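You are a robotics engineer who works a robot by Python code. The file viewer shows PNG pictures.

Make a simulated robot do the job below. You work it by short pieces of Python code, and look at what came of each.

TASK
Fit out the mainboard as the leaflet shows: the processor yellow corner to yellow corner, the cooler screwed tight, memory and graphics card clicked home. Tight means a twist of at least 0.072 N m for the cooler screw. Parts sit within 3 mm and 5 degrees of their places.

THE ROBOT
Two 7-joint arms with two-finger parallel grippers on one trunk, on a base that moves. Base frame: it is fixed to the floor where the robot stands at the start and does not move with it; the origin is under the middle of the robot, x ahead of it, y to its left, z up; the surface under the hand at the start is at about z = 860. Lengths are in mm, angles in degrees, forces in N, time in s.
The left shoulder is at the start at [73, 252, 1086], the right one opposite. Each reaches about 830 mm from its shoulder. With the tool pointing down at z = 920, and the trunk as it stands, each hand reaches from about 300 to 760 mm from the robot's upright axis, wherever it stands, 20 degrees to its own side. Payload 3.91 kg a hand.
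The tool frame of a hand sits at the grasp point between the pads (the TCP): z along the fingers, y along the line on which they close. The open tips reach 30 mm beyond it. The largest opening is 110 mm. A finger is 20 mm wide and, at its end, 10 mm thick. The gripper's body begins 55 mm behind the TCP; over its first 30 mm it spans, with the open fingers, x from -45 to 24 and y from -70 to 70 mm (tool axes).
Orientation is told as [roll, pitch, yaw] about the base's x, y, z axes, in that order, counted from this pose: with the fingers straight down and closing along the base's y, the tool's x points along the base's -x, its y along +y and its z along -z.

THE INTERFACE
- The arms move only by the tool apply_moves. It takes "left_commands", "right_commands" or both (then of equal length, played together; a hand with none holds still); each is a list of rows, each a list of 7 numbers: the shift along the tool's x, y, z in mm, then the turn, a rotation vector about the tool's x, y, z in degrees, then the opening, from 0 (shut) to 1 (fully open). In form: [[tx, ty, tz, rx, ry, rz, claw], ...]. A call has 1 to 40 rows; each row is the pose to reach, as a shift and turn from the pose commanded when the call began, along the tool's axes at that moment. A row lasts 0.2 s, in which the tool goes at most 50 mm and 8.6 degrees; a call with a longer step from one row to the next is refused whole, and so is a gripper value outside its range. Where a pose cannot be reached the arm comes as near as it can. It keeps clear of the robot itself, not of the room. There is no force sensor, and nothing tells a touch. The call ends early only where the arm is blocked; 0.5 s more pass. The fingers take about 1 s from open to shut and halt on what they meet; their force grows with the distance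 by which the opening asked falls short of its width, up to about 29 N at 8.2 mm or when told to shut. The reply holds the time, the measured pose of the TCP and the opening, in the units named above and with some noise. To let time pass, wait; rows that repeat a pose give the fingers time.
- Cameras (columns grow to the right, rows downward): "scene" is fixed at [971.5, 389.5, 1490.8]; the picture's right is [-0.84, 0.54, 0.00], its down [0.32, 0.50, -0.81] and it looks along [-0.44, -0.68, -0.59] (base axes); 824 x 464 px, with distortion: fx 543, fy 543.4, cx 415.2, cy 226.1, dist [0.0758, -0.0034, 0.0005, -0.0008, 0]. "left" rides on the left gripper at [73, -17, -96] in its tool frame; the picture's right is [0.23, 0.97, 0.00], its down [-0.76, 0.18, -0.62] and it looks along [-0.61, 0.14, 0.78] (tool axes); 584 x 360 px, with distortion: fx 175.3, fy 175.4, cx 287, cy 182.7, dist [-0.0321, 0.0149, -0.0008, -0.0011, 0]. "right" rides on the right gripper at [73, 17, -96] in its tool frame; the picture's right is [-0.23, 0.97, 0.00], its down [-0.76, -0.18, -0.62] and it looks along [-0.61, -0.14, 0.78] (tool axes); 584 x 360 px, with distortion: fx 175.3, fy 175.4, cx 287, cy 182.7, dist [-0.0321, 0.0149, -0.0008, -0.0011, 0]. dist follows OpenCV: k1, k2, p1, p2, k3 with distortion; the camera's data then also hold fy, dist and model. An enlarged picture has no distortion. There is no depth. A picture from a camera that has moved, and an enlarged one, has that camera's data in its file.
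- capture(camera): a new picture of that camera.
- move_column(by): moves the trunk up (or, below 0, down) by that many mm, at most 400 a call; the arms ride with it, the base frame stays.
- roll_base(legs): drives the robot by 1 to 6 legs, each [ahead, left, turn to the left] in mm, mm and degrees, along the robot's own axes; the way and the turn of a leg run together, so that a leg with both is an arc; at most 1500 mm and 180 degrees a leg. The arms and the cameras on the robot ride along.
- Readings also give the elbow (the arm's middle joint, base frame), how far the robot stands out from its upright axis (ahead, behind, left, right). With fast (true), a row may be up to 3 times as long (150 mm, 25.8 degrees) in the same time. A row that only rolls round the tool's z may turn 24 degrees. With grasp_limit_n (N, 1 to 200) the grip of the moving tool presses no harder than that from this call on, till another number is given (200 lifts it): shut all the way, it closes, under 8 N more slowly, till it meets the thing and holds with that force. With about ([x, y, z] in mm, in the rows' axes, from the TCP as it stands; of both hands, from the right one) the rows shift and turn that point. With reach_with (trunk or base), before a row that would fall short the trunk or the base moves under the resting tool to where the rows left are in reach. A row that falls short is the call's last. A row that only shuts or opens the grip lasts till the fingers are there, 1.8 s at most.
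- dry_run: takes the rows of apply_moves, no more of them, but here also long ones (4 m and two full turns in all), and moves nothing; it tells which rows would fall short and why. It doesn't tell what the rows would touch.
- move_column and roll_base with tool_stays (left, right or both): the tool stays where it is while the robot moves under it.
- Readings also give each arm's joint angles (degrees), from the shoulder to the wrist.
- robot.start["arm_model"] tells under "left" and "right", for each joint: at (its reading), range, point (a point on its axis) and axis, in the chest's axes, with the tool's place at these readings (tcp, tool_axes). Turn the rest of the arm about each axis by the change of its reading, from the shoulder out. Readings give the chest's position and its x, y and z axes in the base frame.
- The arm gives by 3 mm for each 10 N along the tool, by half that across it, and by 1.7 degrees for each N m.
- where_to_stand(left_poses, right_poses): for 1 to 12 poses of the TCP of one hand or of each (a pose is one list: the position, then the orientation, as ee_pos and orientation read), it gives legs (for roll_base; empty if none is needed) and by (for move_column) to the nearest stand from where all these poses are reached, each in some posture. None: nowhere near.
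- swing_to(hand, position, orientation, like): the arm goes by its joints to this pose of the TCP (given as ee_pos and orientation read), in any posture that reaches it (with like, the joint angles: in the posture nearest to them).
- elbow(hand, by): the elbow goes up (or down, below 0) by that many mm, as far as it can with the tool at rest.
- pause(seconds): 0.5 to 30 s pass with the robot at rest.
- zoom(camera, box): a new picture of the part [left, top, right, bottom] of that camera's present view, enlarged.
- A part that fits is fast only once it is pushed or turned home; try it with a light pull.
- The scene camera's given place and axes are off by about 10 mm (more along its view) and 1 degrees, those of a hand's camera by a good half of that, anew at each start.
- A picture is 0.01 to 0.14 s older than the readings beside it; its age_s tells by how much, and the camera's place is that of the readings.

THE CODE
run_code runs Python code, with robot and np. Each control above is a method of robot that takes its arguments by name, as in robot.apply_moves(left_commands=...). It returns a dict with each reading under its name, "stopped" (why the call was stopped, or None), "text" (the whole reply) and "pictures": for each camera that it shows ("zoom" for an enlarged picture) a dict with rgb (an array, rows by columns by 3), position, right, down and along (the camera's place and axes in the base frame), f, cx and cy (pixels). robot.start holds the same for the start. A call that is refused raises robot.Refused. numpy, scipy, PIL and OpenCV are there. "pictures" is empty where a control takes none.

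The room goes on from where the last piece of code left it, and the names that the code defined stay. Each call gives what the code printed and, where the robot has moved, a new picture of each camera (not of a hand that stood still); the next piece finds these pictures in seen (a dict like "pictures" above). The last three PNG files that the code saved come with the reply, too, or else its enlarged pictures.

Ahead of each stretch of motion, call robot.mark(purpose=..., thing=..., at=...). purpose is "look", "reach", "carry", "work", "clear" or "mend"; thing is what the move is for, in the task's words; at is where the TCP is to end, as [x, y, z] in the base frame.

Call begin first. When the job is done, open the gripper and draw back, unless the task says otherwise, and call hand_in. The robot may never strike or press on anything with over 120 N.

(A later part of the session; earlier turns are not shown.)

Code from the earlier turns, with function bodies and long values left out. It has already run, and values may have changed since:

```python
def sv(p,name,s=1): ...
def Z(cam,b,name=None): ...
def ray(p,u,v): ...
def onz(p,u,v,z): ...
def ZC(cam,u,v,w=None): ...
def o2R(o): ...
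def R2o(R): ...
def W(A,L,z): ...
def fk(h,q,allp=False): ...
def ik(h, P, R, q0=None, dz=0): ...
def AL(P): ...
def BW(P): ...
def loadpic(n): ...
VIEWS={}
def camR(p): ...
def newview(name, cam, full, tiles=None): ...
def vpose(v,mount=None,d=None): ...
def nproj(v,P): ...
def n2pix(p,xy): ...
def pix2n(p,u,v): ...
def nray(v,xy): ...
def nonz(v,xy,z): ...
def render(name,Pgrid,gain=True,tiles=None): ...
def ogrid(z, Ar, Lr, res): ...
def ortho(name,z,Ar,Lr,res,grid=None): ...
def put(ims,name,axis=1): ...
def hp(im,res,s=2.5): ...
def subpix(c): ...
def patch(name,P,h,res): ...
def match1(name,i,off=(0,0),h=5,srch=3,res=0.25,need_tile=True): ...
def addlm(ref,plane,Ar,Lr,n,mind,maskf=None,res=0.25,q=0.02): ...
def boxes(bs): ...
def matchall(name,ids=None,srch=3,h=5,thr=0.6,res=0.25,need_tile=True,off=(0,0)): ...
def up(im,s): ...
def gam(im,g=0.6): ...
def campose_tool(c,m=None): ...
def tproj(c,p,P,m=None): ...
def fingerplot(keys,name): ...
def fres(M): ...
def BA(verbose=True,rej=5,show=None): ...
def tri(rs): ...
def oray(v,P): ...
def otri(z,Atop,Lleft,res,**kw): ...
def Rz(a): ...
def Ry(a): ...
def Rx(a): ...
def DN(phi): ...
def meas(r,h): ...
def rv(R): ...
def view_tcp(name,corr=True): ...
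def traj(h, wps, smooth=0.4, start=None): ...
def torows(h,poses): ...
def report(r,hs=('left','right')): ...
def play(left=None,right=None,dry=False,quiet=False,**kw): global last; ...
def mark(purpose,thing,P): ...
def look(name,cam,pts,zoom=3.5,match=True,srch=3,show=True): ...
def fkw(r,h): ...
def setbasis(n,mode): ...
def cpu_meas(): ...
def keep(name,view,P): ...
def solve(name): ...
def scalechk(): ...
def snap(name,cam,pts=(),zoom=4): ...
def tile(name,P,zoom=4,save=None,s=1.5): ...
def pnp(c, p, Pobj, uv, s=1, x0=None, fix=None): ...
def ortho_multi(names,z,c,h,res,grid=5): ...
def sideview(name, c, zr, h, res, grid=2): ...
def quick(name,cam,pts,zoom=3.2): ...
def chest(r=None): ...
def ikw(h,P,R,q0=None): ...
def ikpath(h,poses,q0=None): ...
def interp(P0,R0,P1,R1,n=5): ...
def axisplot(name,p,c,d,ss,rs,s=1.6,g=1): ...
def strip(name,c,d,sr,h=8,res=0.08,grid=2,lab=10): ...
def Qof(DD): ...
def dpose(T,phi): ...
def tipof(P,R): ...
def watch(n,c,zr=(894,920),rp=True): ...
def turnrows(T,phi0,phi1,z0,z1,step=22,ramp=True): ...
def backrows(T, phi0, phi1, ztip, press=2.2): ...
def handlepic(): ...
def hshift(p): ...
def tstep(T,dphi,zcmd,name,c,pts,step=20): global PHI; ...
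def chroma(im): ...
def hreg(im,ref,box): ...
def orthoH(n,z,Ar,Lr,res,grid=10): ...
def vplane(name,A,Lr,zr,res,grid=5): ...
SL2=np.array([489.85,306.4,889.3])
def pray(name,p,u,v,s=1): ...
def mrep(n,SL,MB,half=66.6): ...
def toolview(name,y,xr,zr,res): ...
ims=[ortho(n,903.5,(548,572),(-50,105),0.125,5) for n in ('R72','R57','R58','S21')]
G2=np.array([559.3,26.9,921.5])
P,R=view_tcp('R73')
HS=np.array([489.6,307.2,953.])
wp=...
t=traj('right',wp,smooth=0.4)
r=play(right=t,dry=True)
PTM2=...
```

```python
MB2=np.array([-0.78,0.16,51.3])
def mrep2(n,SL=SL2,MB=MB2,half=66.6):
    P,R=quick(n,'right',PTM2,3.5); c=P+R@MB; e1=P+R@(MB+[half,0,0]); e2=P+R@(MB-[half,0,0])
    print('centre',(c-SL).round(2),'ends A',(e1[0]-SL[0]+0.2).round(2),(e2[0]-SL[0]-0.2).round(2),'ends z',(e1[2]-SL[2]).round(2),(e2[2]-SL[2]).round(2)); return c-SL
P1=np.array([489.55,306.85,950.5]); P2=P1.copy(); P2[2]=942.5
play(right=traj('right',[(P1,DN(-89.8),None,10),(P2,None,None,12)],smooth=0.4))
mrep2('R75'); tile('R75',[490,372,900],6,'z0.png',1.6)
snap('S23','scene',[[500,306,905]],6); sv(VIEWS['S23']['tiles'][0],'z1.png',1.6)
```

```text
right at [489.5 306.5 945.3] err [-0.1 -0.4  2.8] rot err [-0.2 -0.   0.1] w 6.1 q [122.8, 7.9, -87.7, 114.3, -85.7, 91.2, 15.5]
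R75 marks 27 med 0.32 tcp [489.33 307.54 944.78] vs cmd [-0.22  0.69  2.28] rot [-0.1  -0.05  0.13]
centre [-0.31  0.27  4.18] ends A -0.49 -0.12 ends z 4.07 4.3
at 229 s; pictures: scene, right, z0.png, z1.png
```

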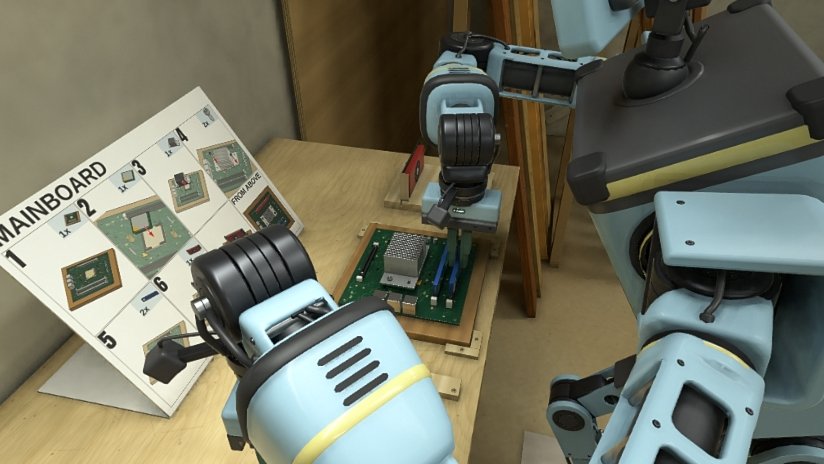

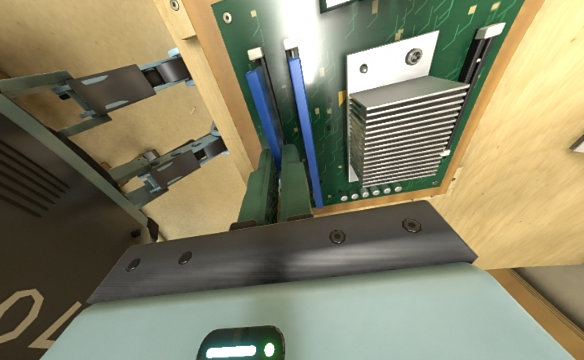

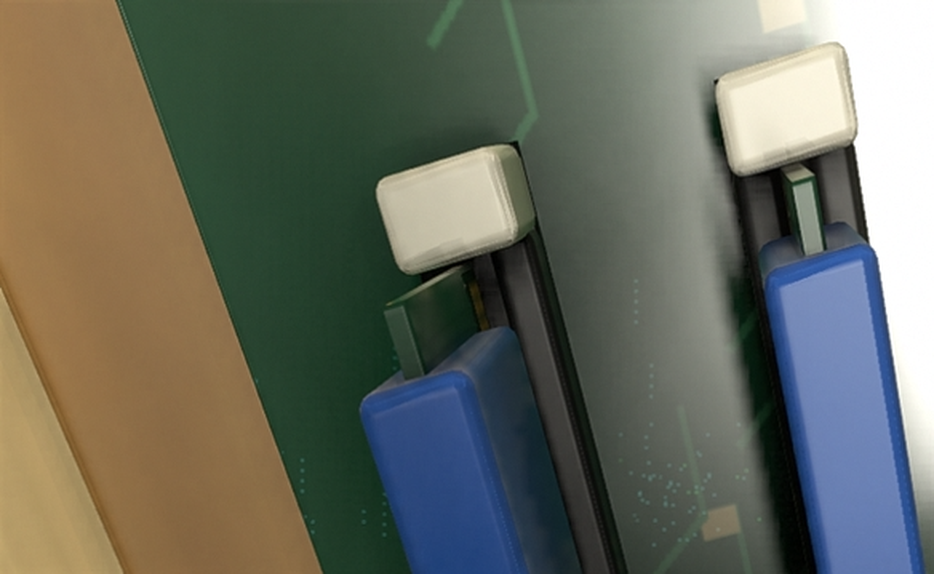

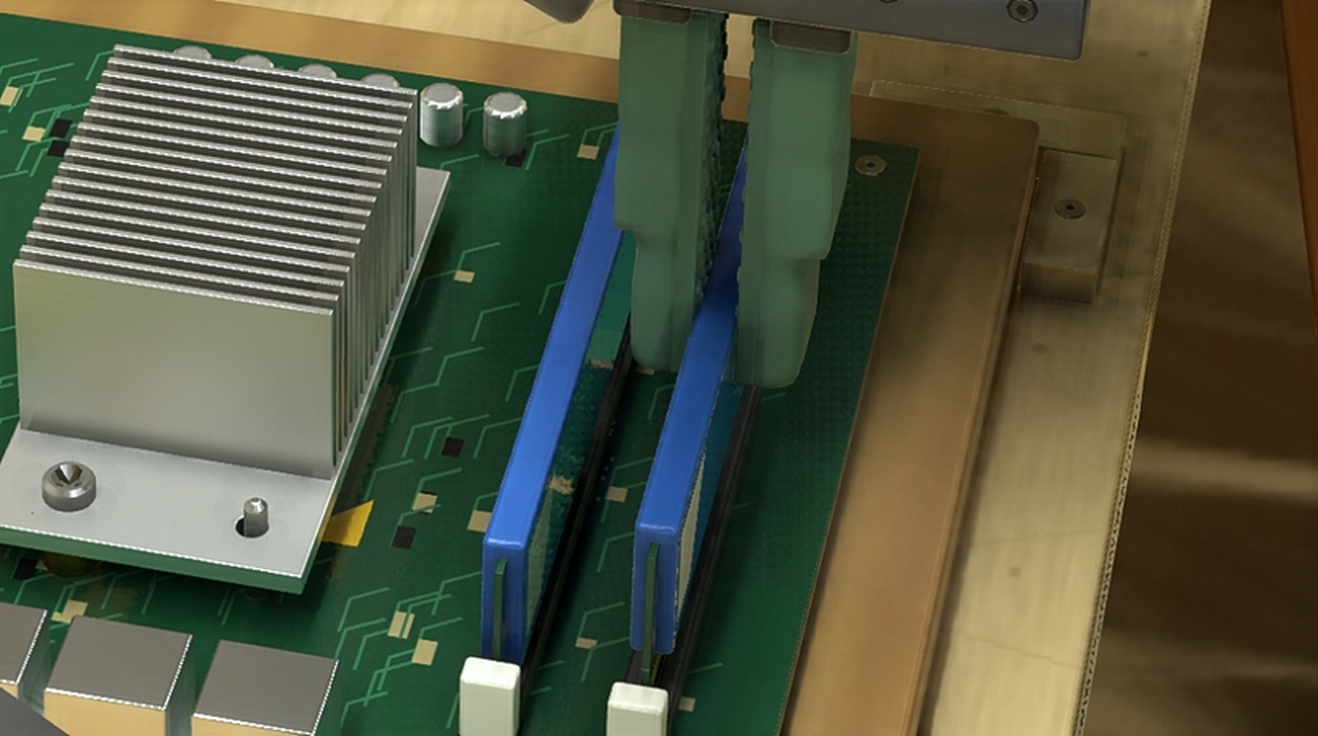

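```python
mark('work','memory',[489.6,306.7,935.7])
P3=np.array([489.6,306.7,928.0])
play(right=traj('right',[(P3,None,None,8)],smooth=0.4))
mrep2('R76'); tile('R76',[490,372,900],6,'z0.png',1.6)
put([toolview(n,(-8,8),(45,75),19.2,0.05) for n in ('R76','R74')],'z2.png',0)
snap('S24','scene',[[500,306,905]],6); sv(VIEWS['S24']['tiles'][0],'z1.png',1.6)
```

```text
right at [488.7 307.6 936. ] err [-0.9  0.9  8. ] rot err [-0.1 -0.1  0.1] w 6.1 q [121.9, 8.0, -88.5, 114.4, -87.0, 90.6, 15.4]
R76 marks 27 med 0.3 tcp [489.83 307.46 936.06] vs cmd [0.23 0.76 8.06] rot [-0.03 -0.15  0.1 ]
centre [ 0.28  0.26 -4.54] ends A 0.13 0.43 ends z -4.57 -4.5
at 232 s; pictures: scene, right, z0.png, z2.png, z1.png
```

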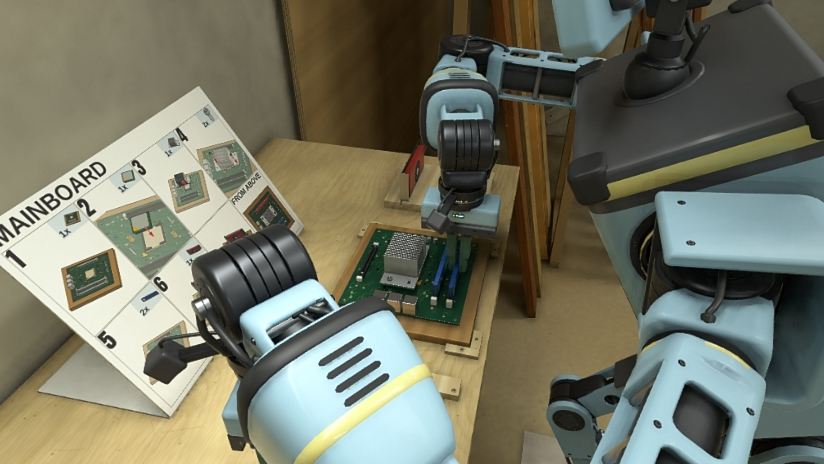

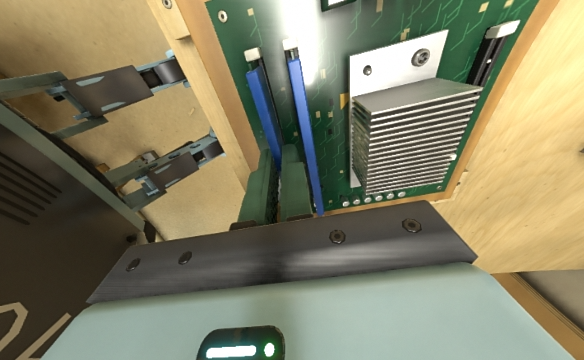

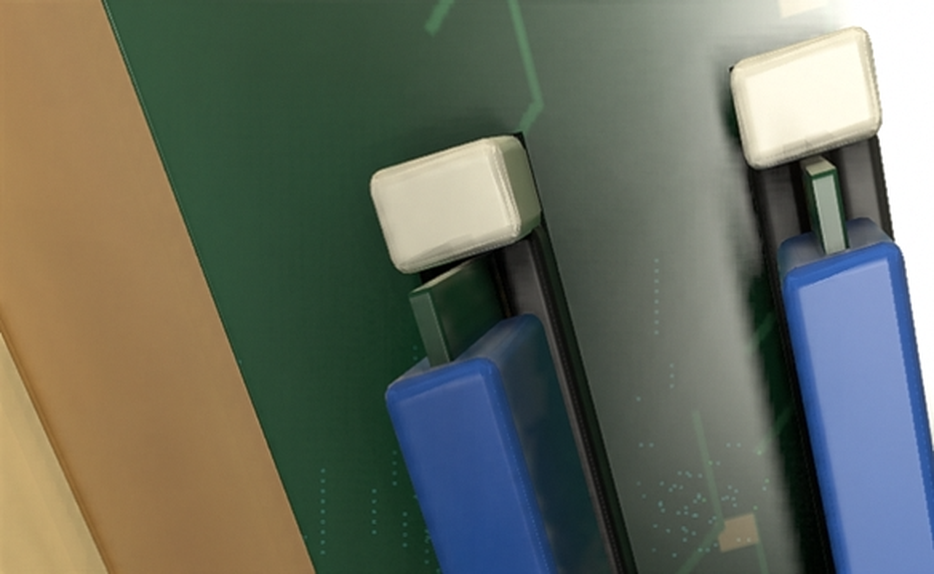

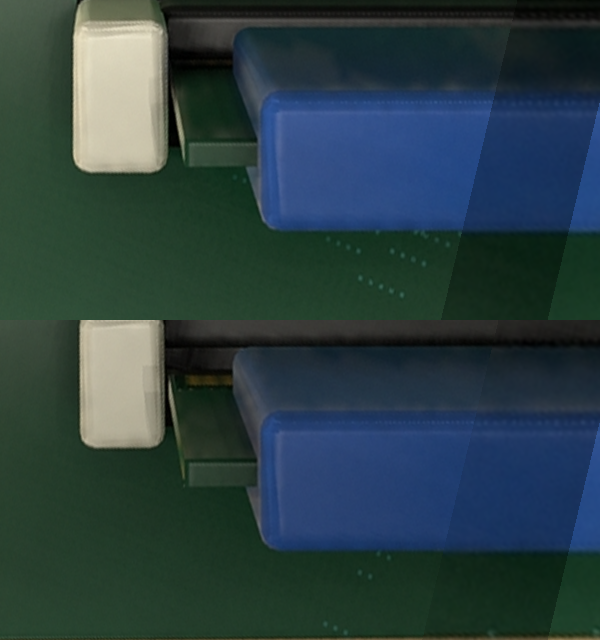

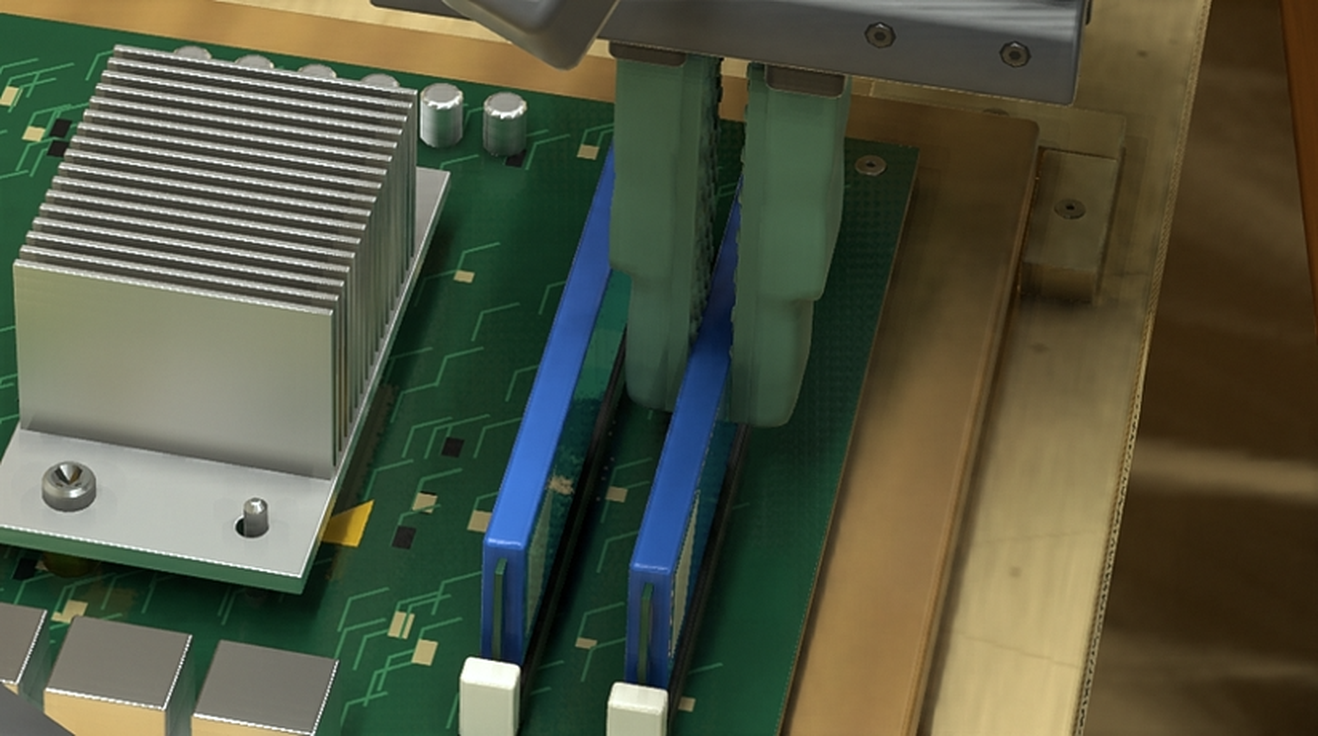

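```python
Pa=np.array([489.6,306.8,925.8]); Pb=np.array([489.7,306.9,938.2])
play(right=traj('right',[(Pa,None,None,8),(Pa,None,None,8,40,0.3),(Pb,None,None,20)],smooth=0.3))
mrep2('R77'); tile('R77',[490,372,900],6,'z0.png',1.6)
snap('S25','scene',[[500,306,905]],6); sv(VIEWS['S25']['tiles'][0],'z1.png',1.6)
tile('S25',[500,372,905],6)
put([ortho('S25',917.7,(480,525),(355,385),0.05,5)],'z2.png')
```

```text
right at [489.  307.5 936. ] err [-0.7  0.6 -2.2] rot err [0.2 0.2 0.1] w 6.1 q [121.9, 8.2, -88.4, 114.6, -86.8, 90.6, 15.5]
R77 marks 28 med 0.39 tcp [490.01 307.38 936.04] vs cmd [ 0.31  0.48 -2.16] rot [0.12 0.1  0.12]
centre [ 0.23  0.32 -4.56] ends A 0.06 0.4 ends z -4.41 -4.7
at 234 s; pictures: scene, z0.png, z1.png, z2.png
```

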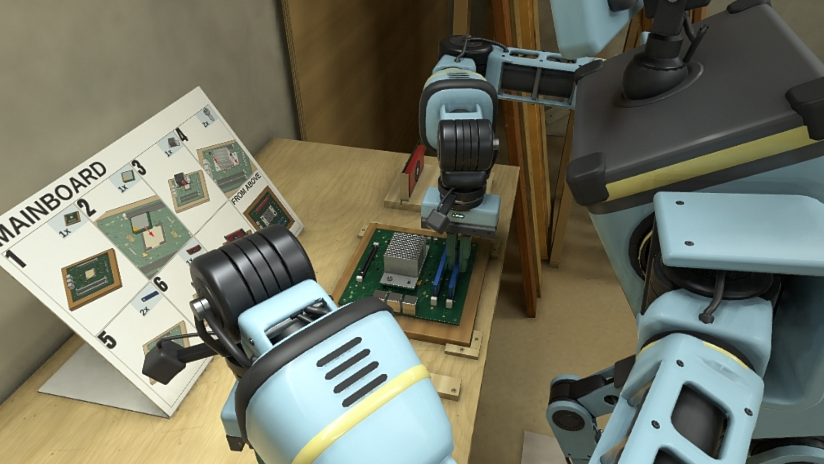

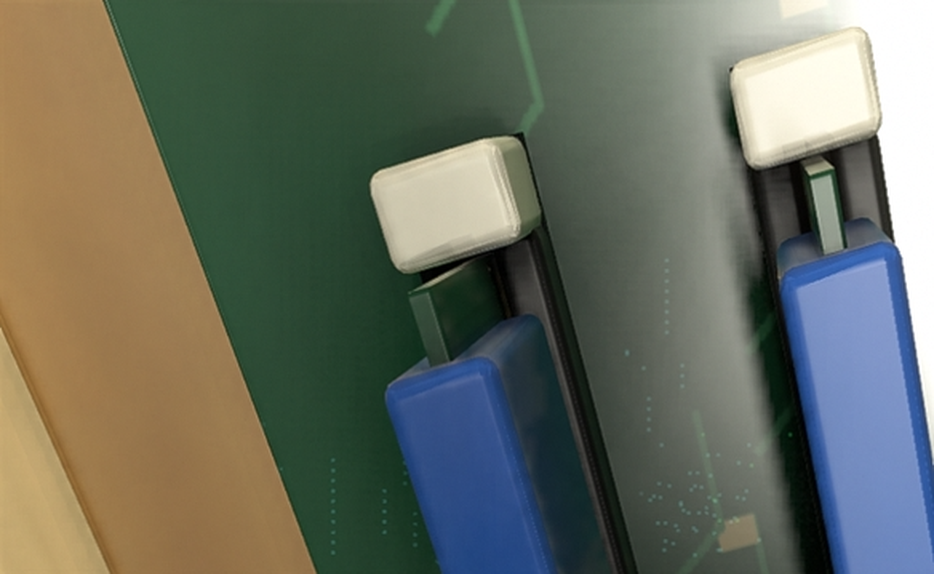

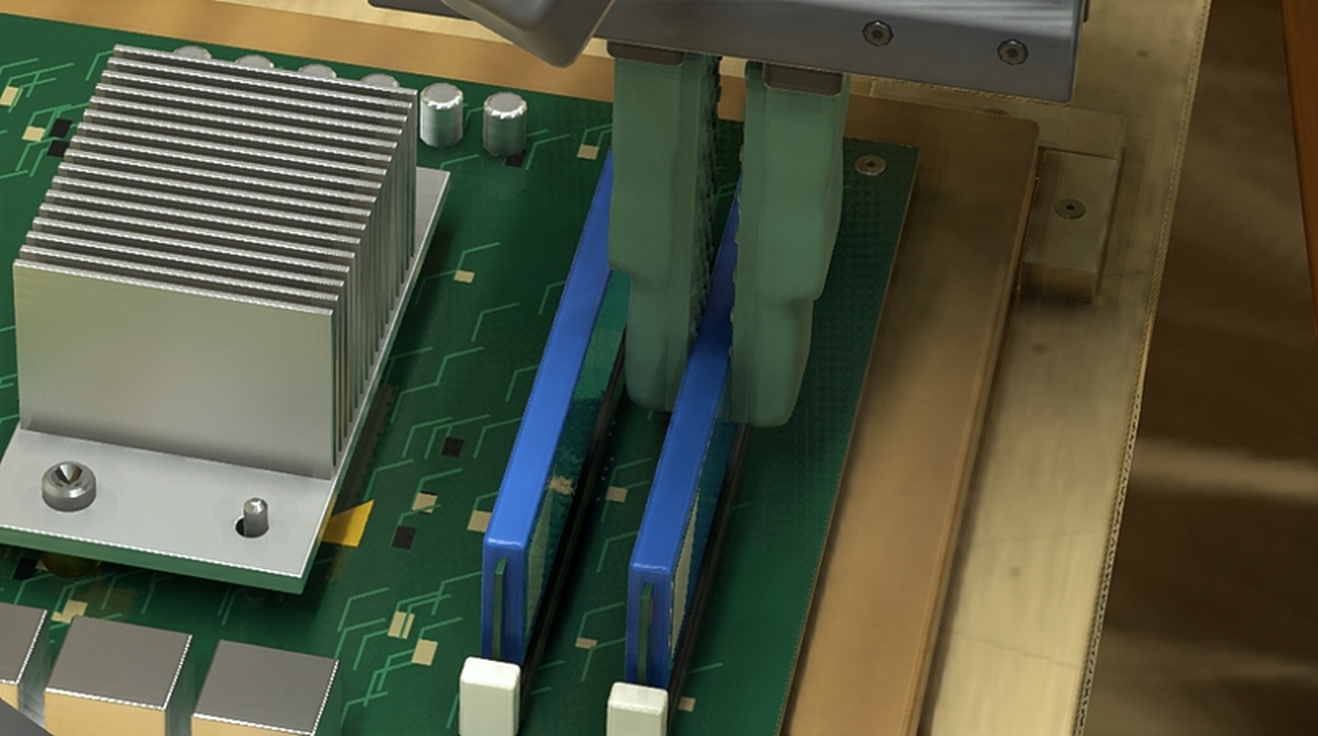

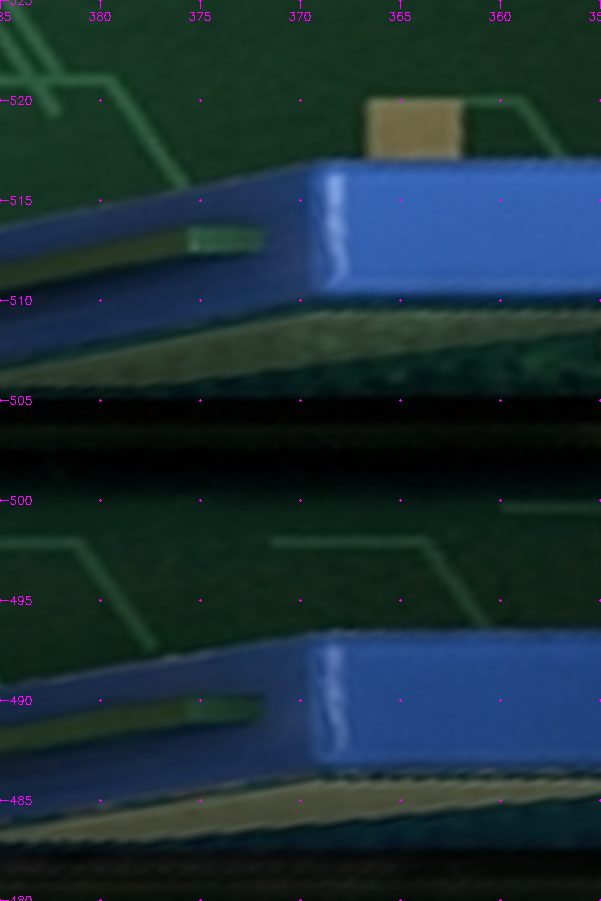

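```python
names=[n for n in VIEWS if n[0] in 'RL']
best=[]
for n in names:
    v=VIEWS[n]
    try: o=vpose(n)[0]
    except Exception: continue
    sc=[]
    for Pq in ([643,350,890],[643,300,890],[643,262,890]):
        xy,dep=nproj(n,np.array(Pq,float))
        if dep<20: sc.append(0); continue
        f=0
        for p in v['tiles']:
            uv=n2pix(p,xy)
            if (uv>5).all() and uv[0]<p['rgb'].shape[1]-5 and uv[1]<p['rgb'].shape[0]-5: f=max(f,p['f']/np.linalg.norm(o-Pq))
        sc.append(f)
    if max(sc)>2: print(n,o.round(0),np.round(sc,1))
```

```text
L5 [ 557.  382. 1021.] [3.2 2.9 2.6]
R3 [ 463.  108. 1237.] [2.2 2.4 2.4]
L6 [ 557.  383. 1013.] [3.4 3.  2.7]
L7 [ 556.  381. 1012.] [3.4 3.1 2.7]
L8 [ 556.  381. 1011.] [3.4 3.1 2.7]
L9 [ 557.  381. 1059.] [3.1 2.9 2.7]
R4 [ 463.  108. 1238.] [2.2 2.3 2.4]
L10 [ 605.  607. 1041.] [2.  1.8 1.6]
R8 [ 595.  374. 1052.] [3.5 3.3 0. ]
R9 [ 598.  375. 1037.] [3.9 3.5 0. ]
R10 [ 490.  152. 1113.] [2.  2.2 2.4]
L13 [ 575.  430. 1046.] [3.2 2.8 2.5]
R11 [ 490.  151. 1113.] [0.  0.  4.1]
L14 [ 571.  428. 1032.] [3.4 3.  2.6]
L15 [ 573.  427. 1031.] [3.2 2.7 2.4]
L16 [ 573.  428. 1025.] [3.2 2.8 2.5]
L17 [ 574.  429. 1021.] [3.3 2.8 2.5]
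L18 [ 573.  437. 1065.] [2.7 2.4 2.1]
L21 [ 545.  338. 1044.] [3.  2.9 2.8]
R12 [ 485.  106. 1103.] [1.9 2.1 2.2]
L22 [ 543.  337. 1031.] [3.2 3.1 2.9]
L23 [ 544.  339. 1026.] [3.3 3.2 3. ]
L24 [ 543.  339. 1025.] [3.3 3.2 3. ]
L25 [ 544.  339. 1025.] [3.3 3.2 3. ]
L26 [ 544.  337. 1027.] [3.2 3.2 3. ]
L27 [ 544.  337. 1023.] [3.3 3.2 3. ]
L28 [ 543.  338. 1019.] [3.3 3.3 3.1]
R13 [ 485.  106. 1103.] [1.9 2.1 2.2]
R16 [ 482.  302. 1170.] [2.1 2.1 2.1]
R17 [ 525.  378. 1189.] [2.1 2.1 2. ]
R18 [ 526.  377. 1181.] [2.2 2.1 2.1]
R19 [ 618.  285. 1180.] [2.3 2.4 0. ]
R20 [ 526.  325. 1180.] [2.2 2.2 2.2]
R21 [ 527.  325. 1180.] [2.2 2.2 2.2]
R22 [ 524.  325. 1178.] [2.2 2.2 2.2]
R23 [ 656.  377. 1178.] [2.4 2.3 2.2]
R24 [ 646.  307. 1178.] [2.4 2.4 2.3]
R25 [ 599.  282. 1178.] [2.3 2.3 2.3]
R26 [ 569.  283. 1178.] [2.3 2.3 2.3]
R27 [ 610.  418. 1178.] [2.3 2.2 2.1]
R28 [ 646.  394. 1178.] [2.4 2.3 2.2]
R29 [ 660.  367. 1178.] [2.4 2.3 2.2]
R30 [ 495.  290. 1189.] [2.  2.1 2.1]
R31 [ 495.  290. 1181.] [2.1 2.1 2.1]
R32 [ 587.  197. 1181.] [2.1 2.2 2.3]
R33 [ 497.  235. 1181.] [2.  2.1 2.1]
R34 [ 494.  235. 1180.] [2.  2.1 2.1]
R35 [ 496.  234. 1179.] [2.  2.1 2.1]
R36 [ 496.  235. 1179.] [2.  2.1 2.1]
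R37 [ 588.  197. 1178.] [2.1 2.2 2.3]
R38 [ 534.  327. 1181.] [2.2 2.2 2.2]
R39 [ 534.  326. 1184.] [2.2 2.2 2.2]
R40 [ 533.  328. 1178.] [2.2 2.2 2.2]
R41 [ 582.  329. 1178.] [2.3 2.3 2.3]
R42 [ 614.  307. 1178.] [0.  2.4 2.3]
R43 [ 628.  279. 1178.] [2.3 2.4 2.4]
R44 [ 629.  244. 1178.] [2.2 2.3 2.4]
R45 [ 611.  212. 1178.] [2.1 2.3 2.3]
R46 [ 582.  195. 1178.] [2.1 2.2 2.3]
R47 [ 550.  192. 1178.] [2.  2.2 2.2]
R48 [ 549.  192. 1187.] [2.  2.1 2.2]
R49 [ 564.  333. 1183.] [2.3 2.2 2.2]
R50 [ 564.  332. 1178.] [2.3 2.3 2.3]
R51 [ 607.  314. 1178.] [0.  2.4 2.3]
R52 [ 609.  314. 1188.] [0.  2.3 2.3]
R53 [ 571.  417. 1185.] [2.2 2.1 2. ]
R54 [ 571.  418. 1178.] [2.3 2.2 2.1]
R55 [ 649.  389. 1178.] [2.4 2.3 2.2]
R56 [ 650.  387. 1193.] [2.2 2.2 2.1]
R71 [ 534.  376. 1029.] [5.7 5.3 4.9]
at 234 s; pictures: none, as the robot has not moved
```

```python
ims=[ortho(n,893.0,(632,654),(250,366),0.1,5) for n in ('R71','R9','R24','R23','L14')]
put(ims,'z0.png',0)
ims=[ortho(n,897.0,(632,654),(250,366),0.1,5) for n in ('R71','R9','R24','R23','L14')]
put(ims,'z1.png',0)
tile('S25',[643,306,890],6,'z2.png',1.6)
```

```text
at 234 s; pictures: z0.png, z1.png, z2.png
```

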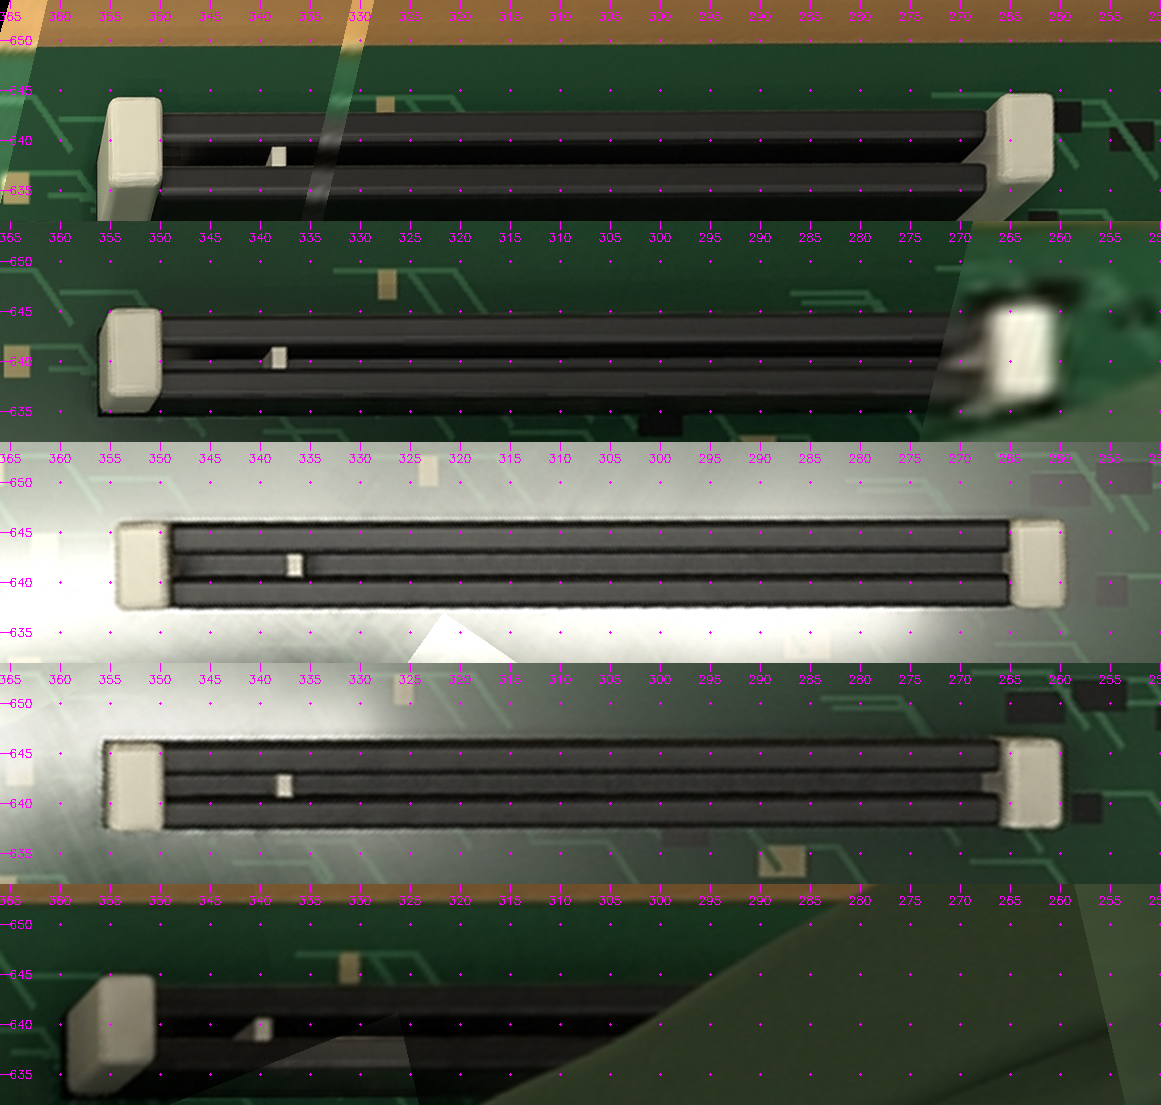

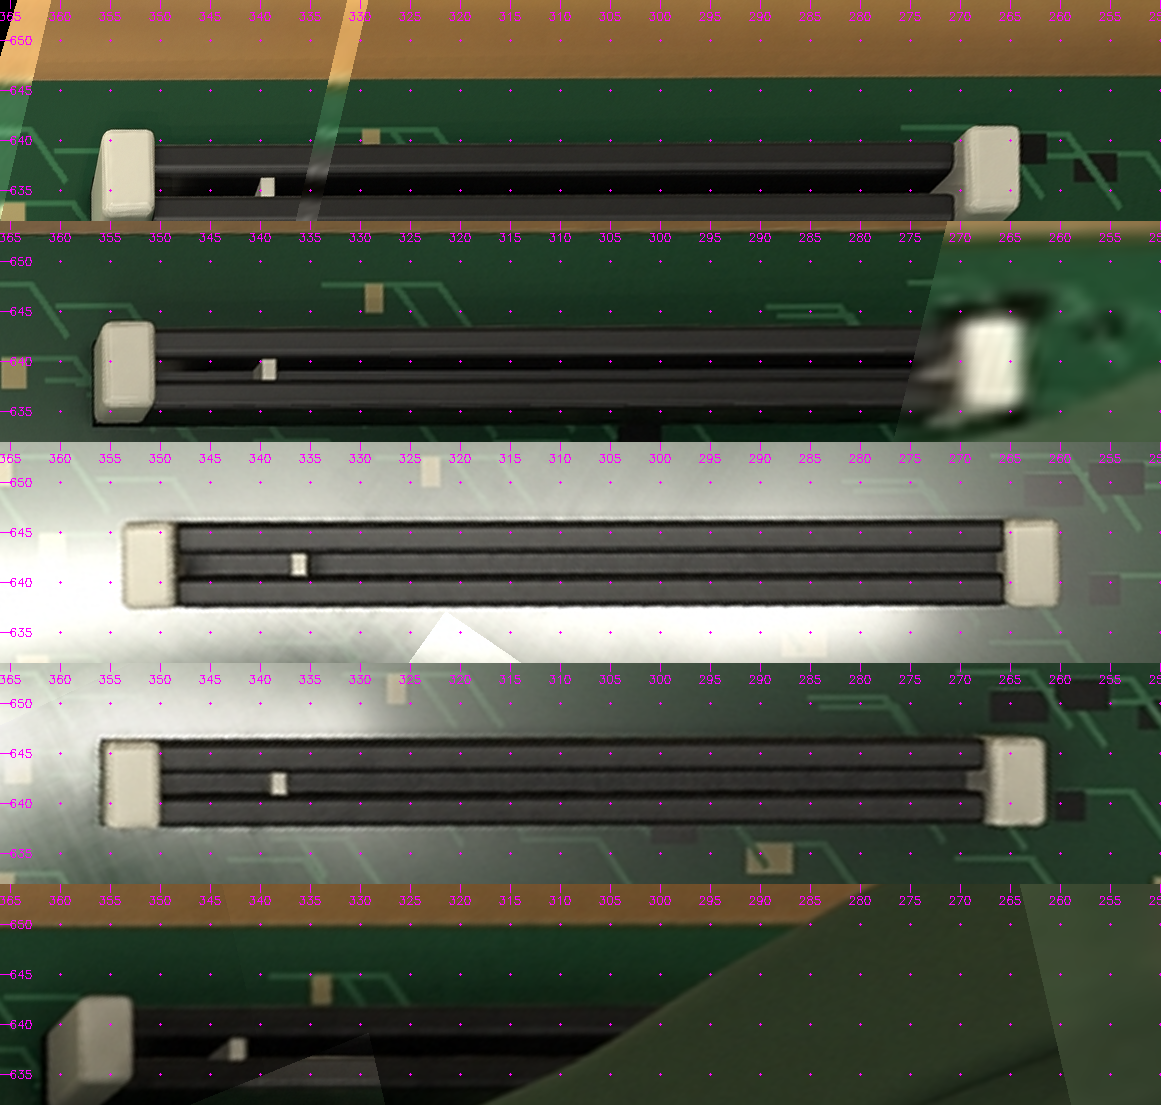

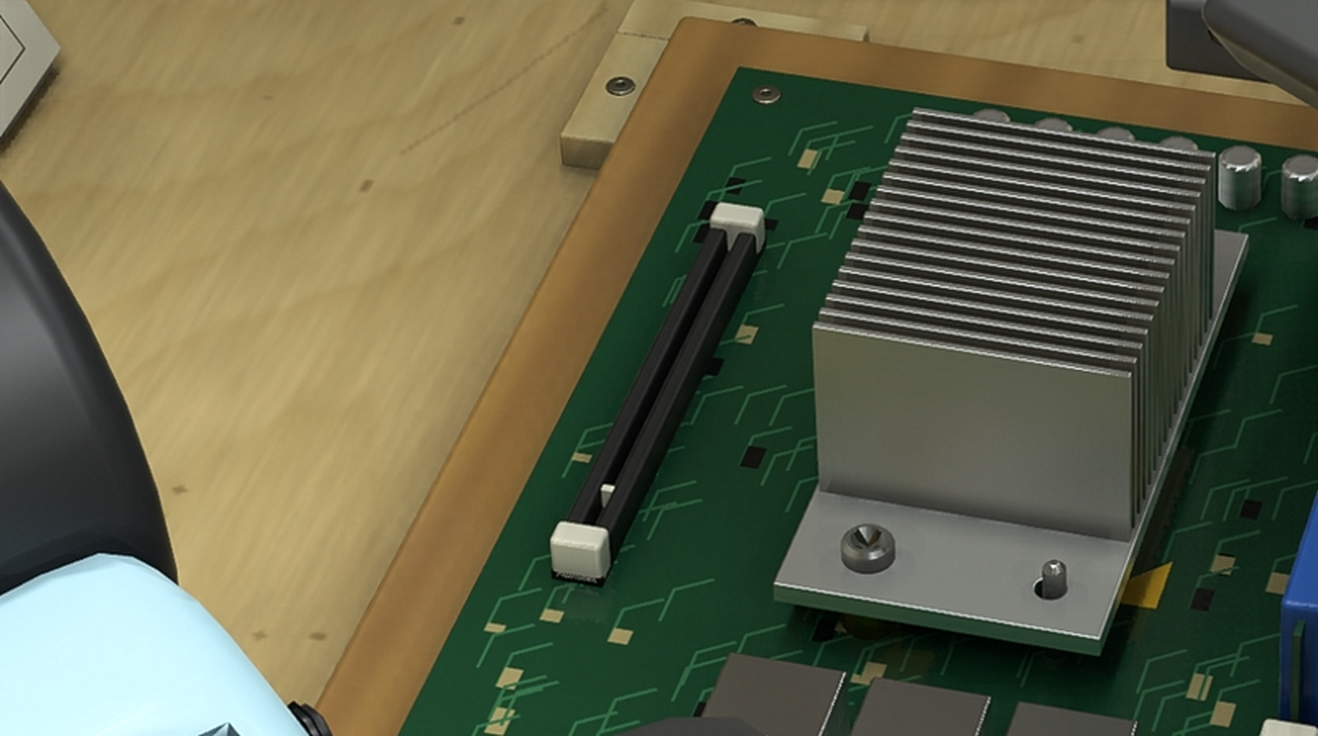

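```python
v=VIEWS['S0']
for i,p in enumerate(v['tiles']):
    c=n2pix(v['full'],pix2n(p,p['rgb'].shape[1]/2,p['rgb'].shape[0]/2)); print(i,np.round(c),round(p['f']/v['full']['f'],1))
sv(v['full'],'z0.png',1.6)
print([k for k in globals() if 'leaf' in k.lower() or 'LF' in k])
```

```text
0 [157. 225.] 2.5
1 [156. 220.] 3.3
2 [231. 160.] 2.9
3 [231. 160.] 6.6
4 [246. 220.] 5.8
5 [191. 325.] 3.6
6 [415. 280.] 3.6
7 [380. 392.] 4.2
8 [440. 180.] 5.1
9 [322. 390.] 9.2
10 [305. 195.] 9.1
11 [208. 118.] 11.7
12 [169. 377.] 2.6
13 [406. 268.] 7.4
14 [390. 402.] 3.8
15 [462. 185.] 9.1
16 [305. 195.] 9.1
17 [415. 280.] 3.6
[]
at 234 s; pictures: z0.png
```

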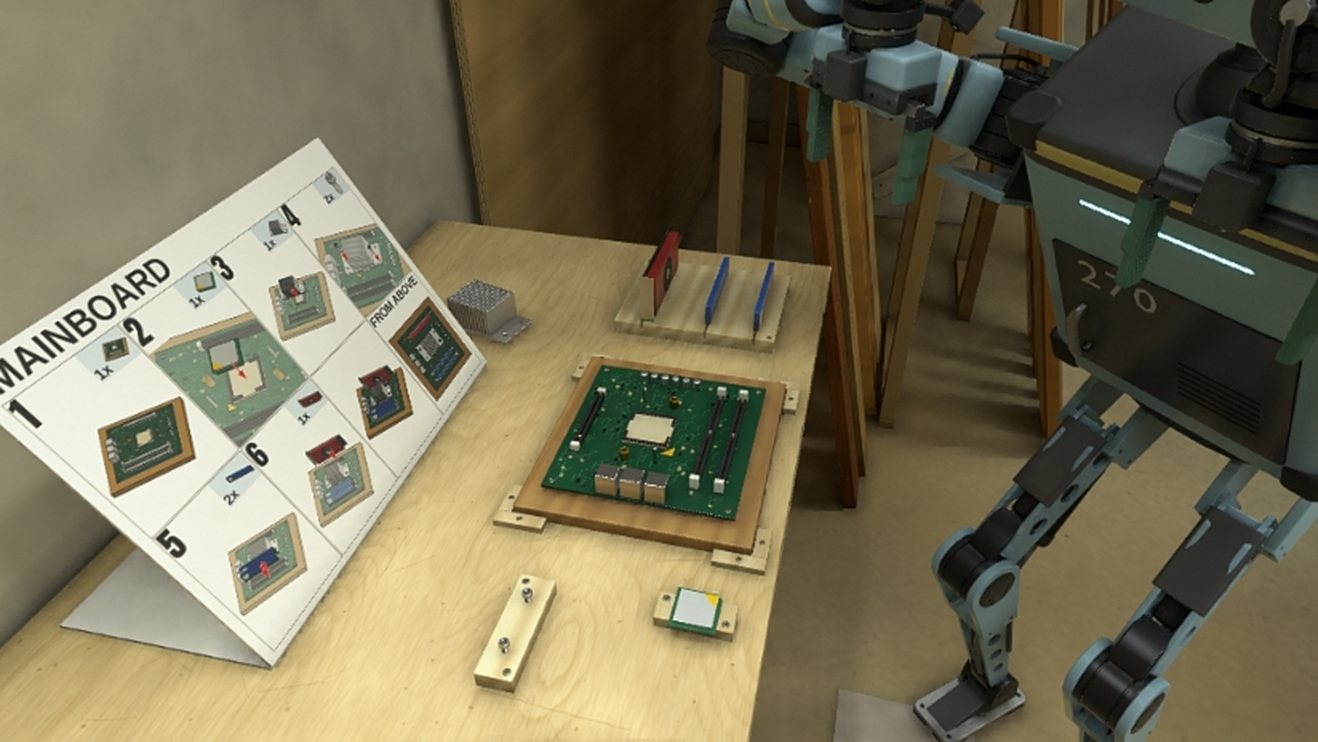

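```python
f=VIEWS['S0']['full']
def onz(r,z): o,d=r; return o+d*(z-o[2])/d[2]
BR=onz(pray('S0',f,487,365,1.6),860); BL=onz(pray('S0',f,272,668,1.6),860)
e=(BR-BL)/np.linalg.norm(BR-BL); o,d=pray('S0',f,318,138,1.6); TR=o+d*((BR-o)@e)/(d@e); up=(TR-BR)/np.linalg.norm(TR-BR)
print(BR,BL,TR,np.linalg.norm(BR-BL),np.linalg.norm(TR-BR))
def leaf(name,u0,u1,v0,v1,res):
    u=np.arange(u0,u1,res); w=np.arange(v1,v0,-res); G=BL+u[None,:,None]*e+w[:,None,None]*up; return render(name,G)[0]
Wl=np.linalg.norm(BR-BL); Hl=np.linalg.norm(TR-BR)
put([leaf('S0',0,Wl,0,Hl*0.5,Wl/1400)],'z0.png')
put([leaf('S0',Wl*0.25,Wl*0.5,0,Hl*0.48,Wl/3600)],'z1.png')
put([leaf('S0',Wl*0.5,Wl*1.0,0,Hl*0.45,Wl/2800)],'z2.png')
```

```text
[801.20656831 211.45849741 860.        ] [801.88754435 628.69222215 860.        ] [ 950.69148897  211.2145199  1123.44582593] 417.2342804535664 302.9018062456788
at 234 s; pictures: z0.png, z1.png, z2.png
```

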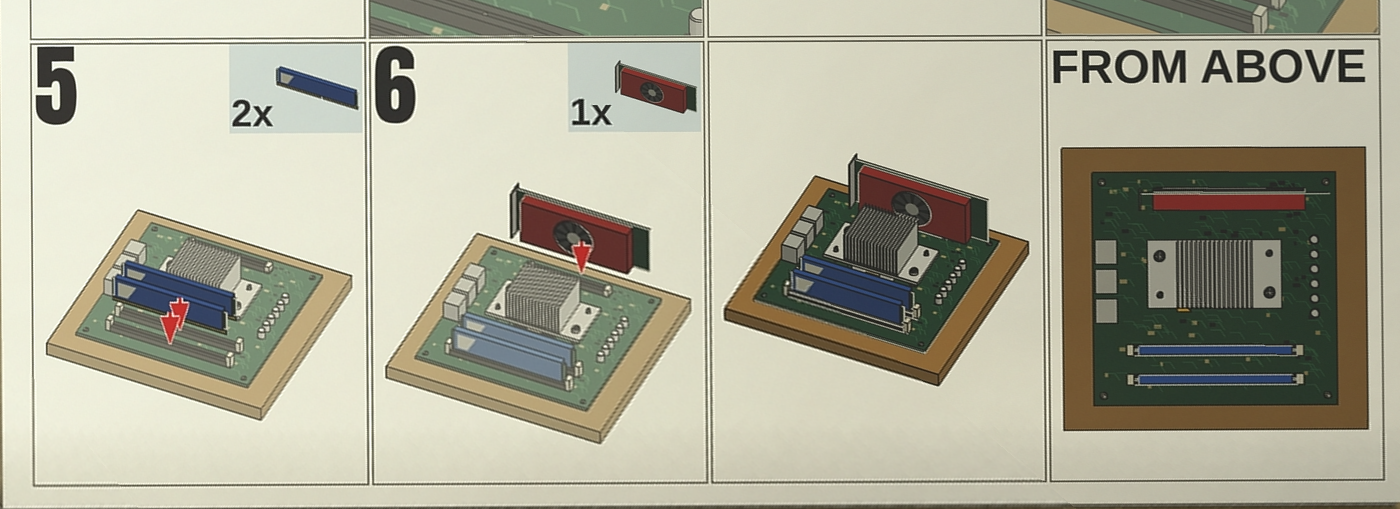

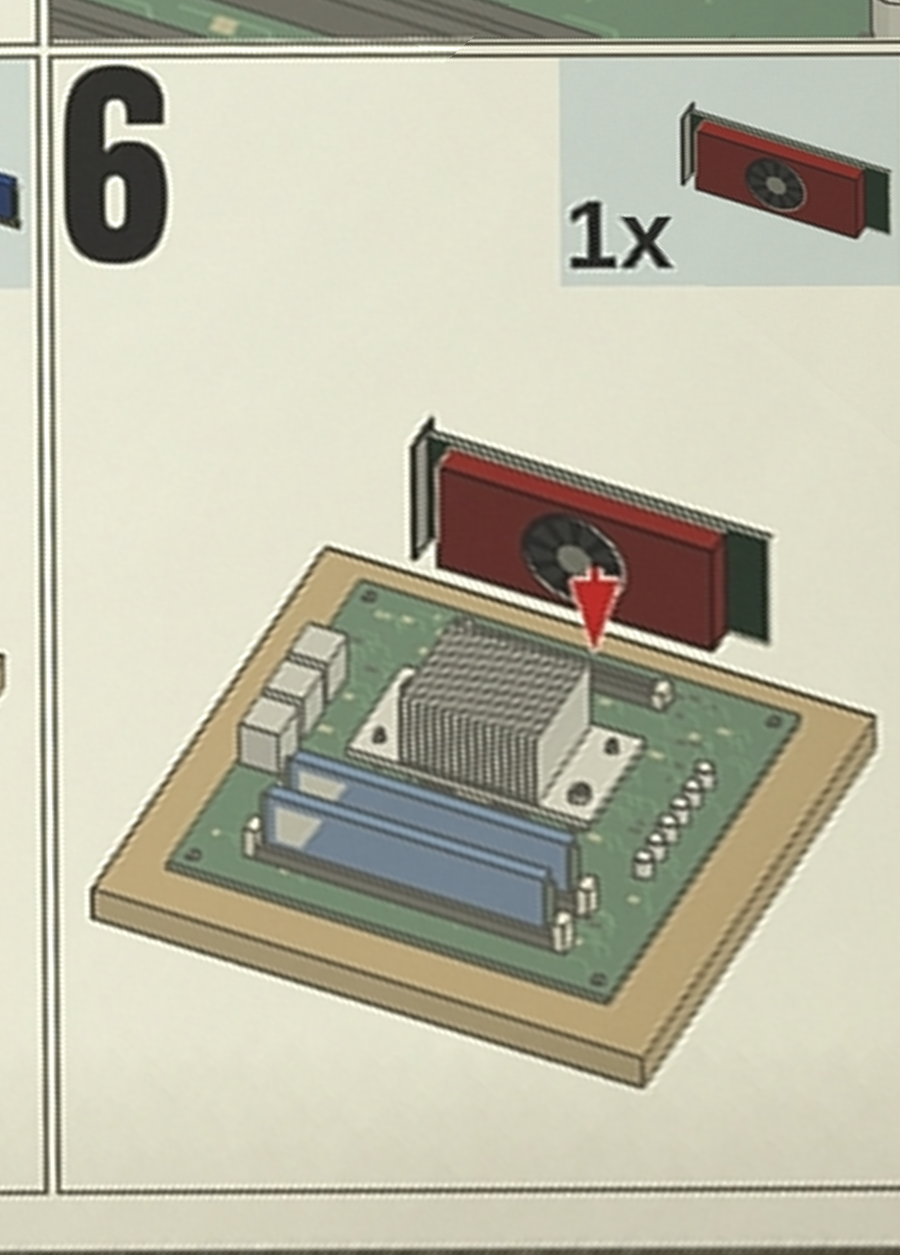

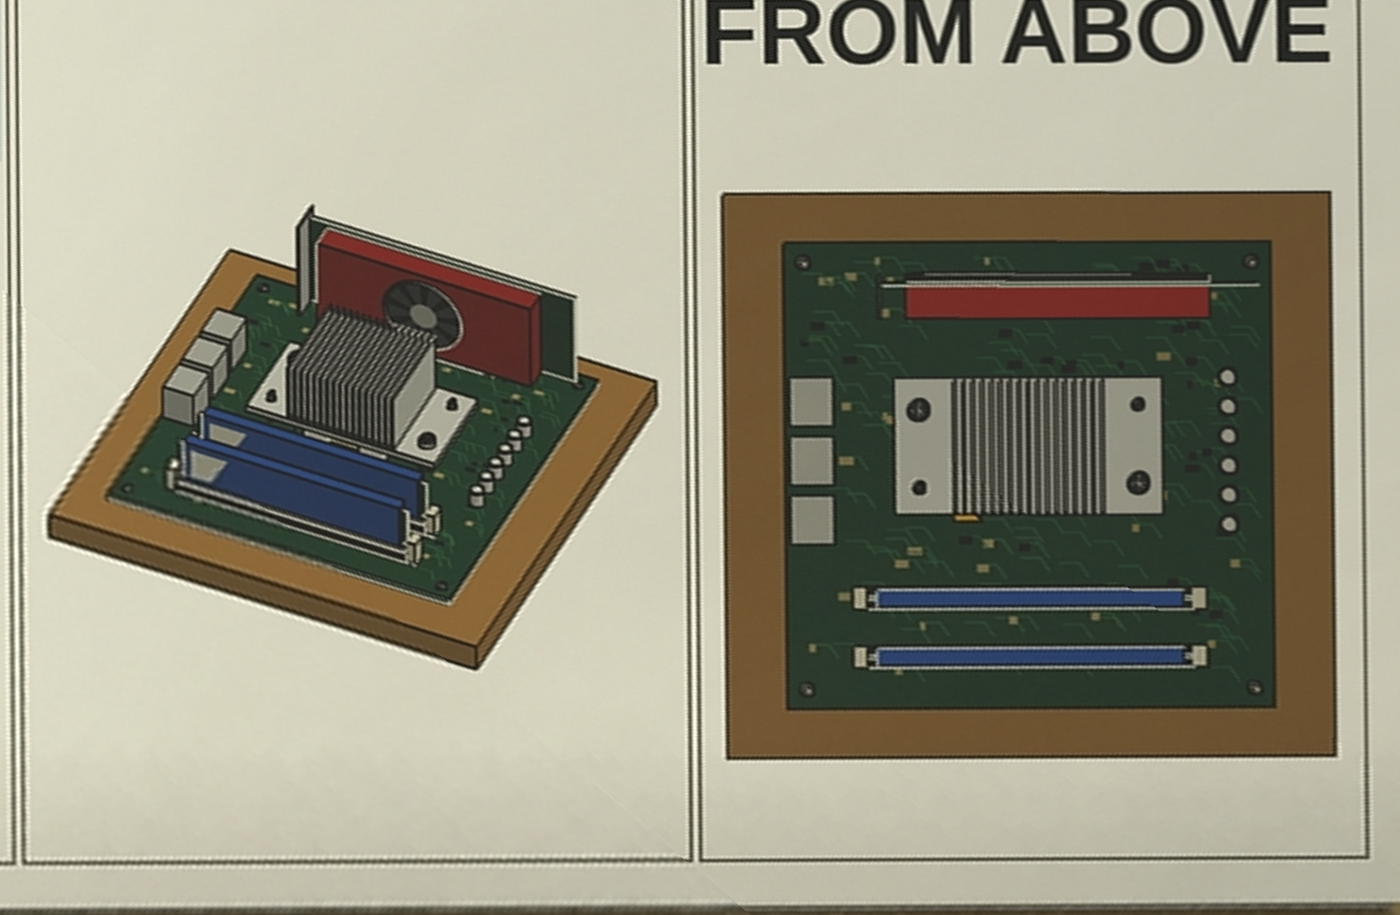

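```python
cL=BL+e*Wl*0.868+up*Hl*0.215
snap('S26','scene',[cL],6); sv(VIEWS['S26']['tiles'][0],'z0.png',1.6)
print(cL, n2pix(VIEWS['R77']['full'],nproj('R77',cL)[0]))
try:
    tile('R77',cL,6,'z1.png',1.6)
except Exception as ex: print(ex)
put([leaf('S26',Wl*0.755,Wl*0.985,Hl*0.06,Hl*0.37,0.07)],'z2.png')
```

```text
[833.43571509 266.48089391 916.64085257] [1364.94753803   39.8914379 ]
at 234 s; pictures: z0.png, z1.png, z2.png
```

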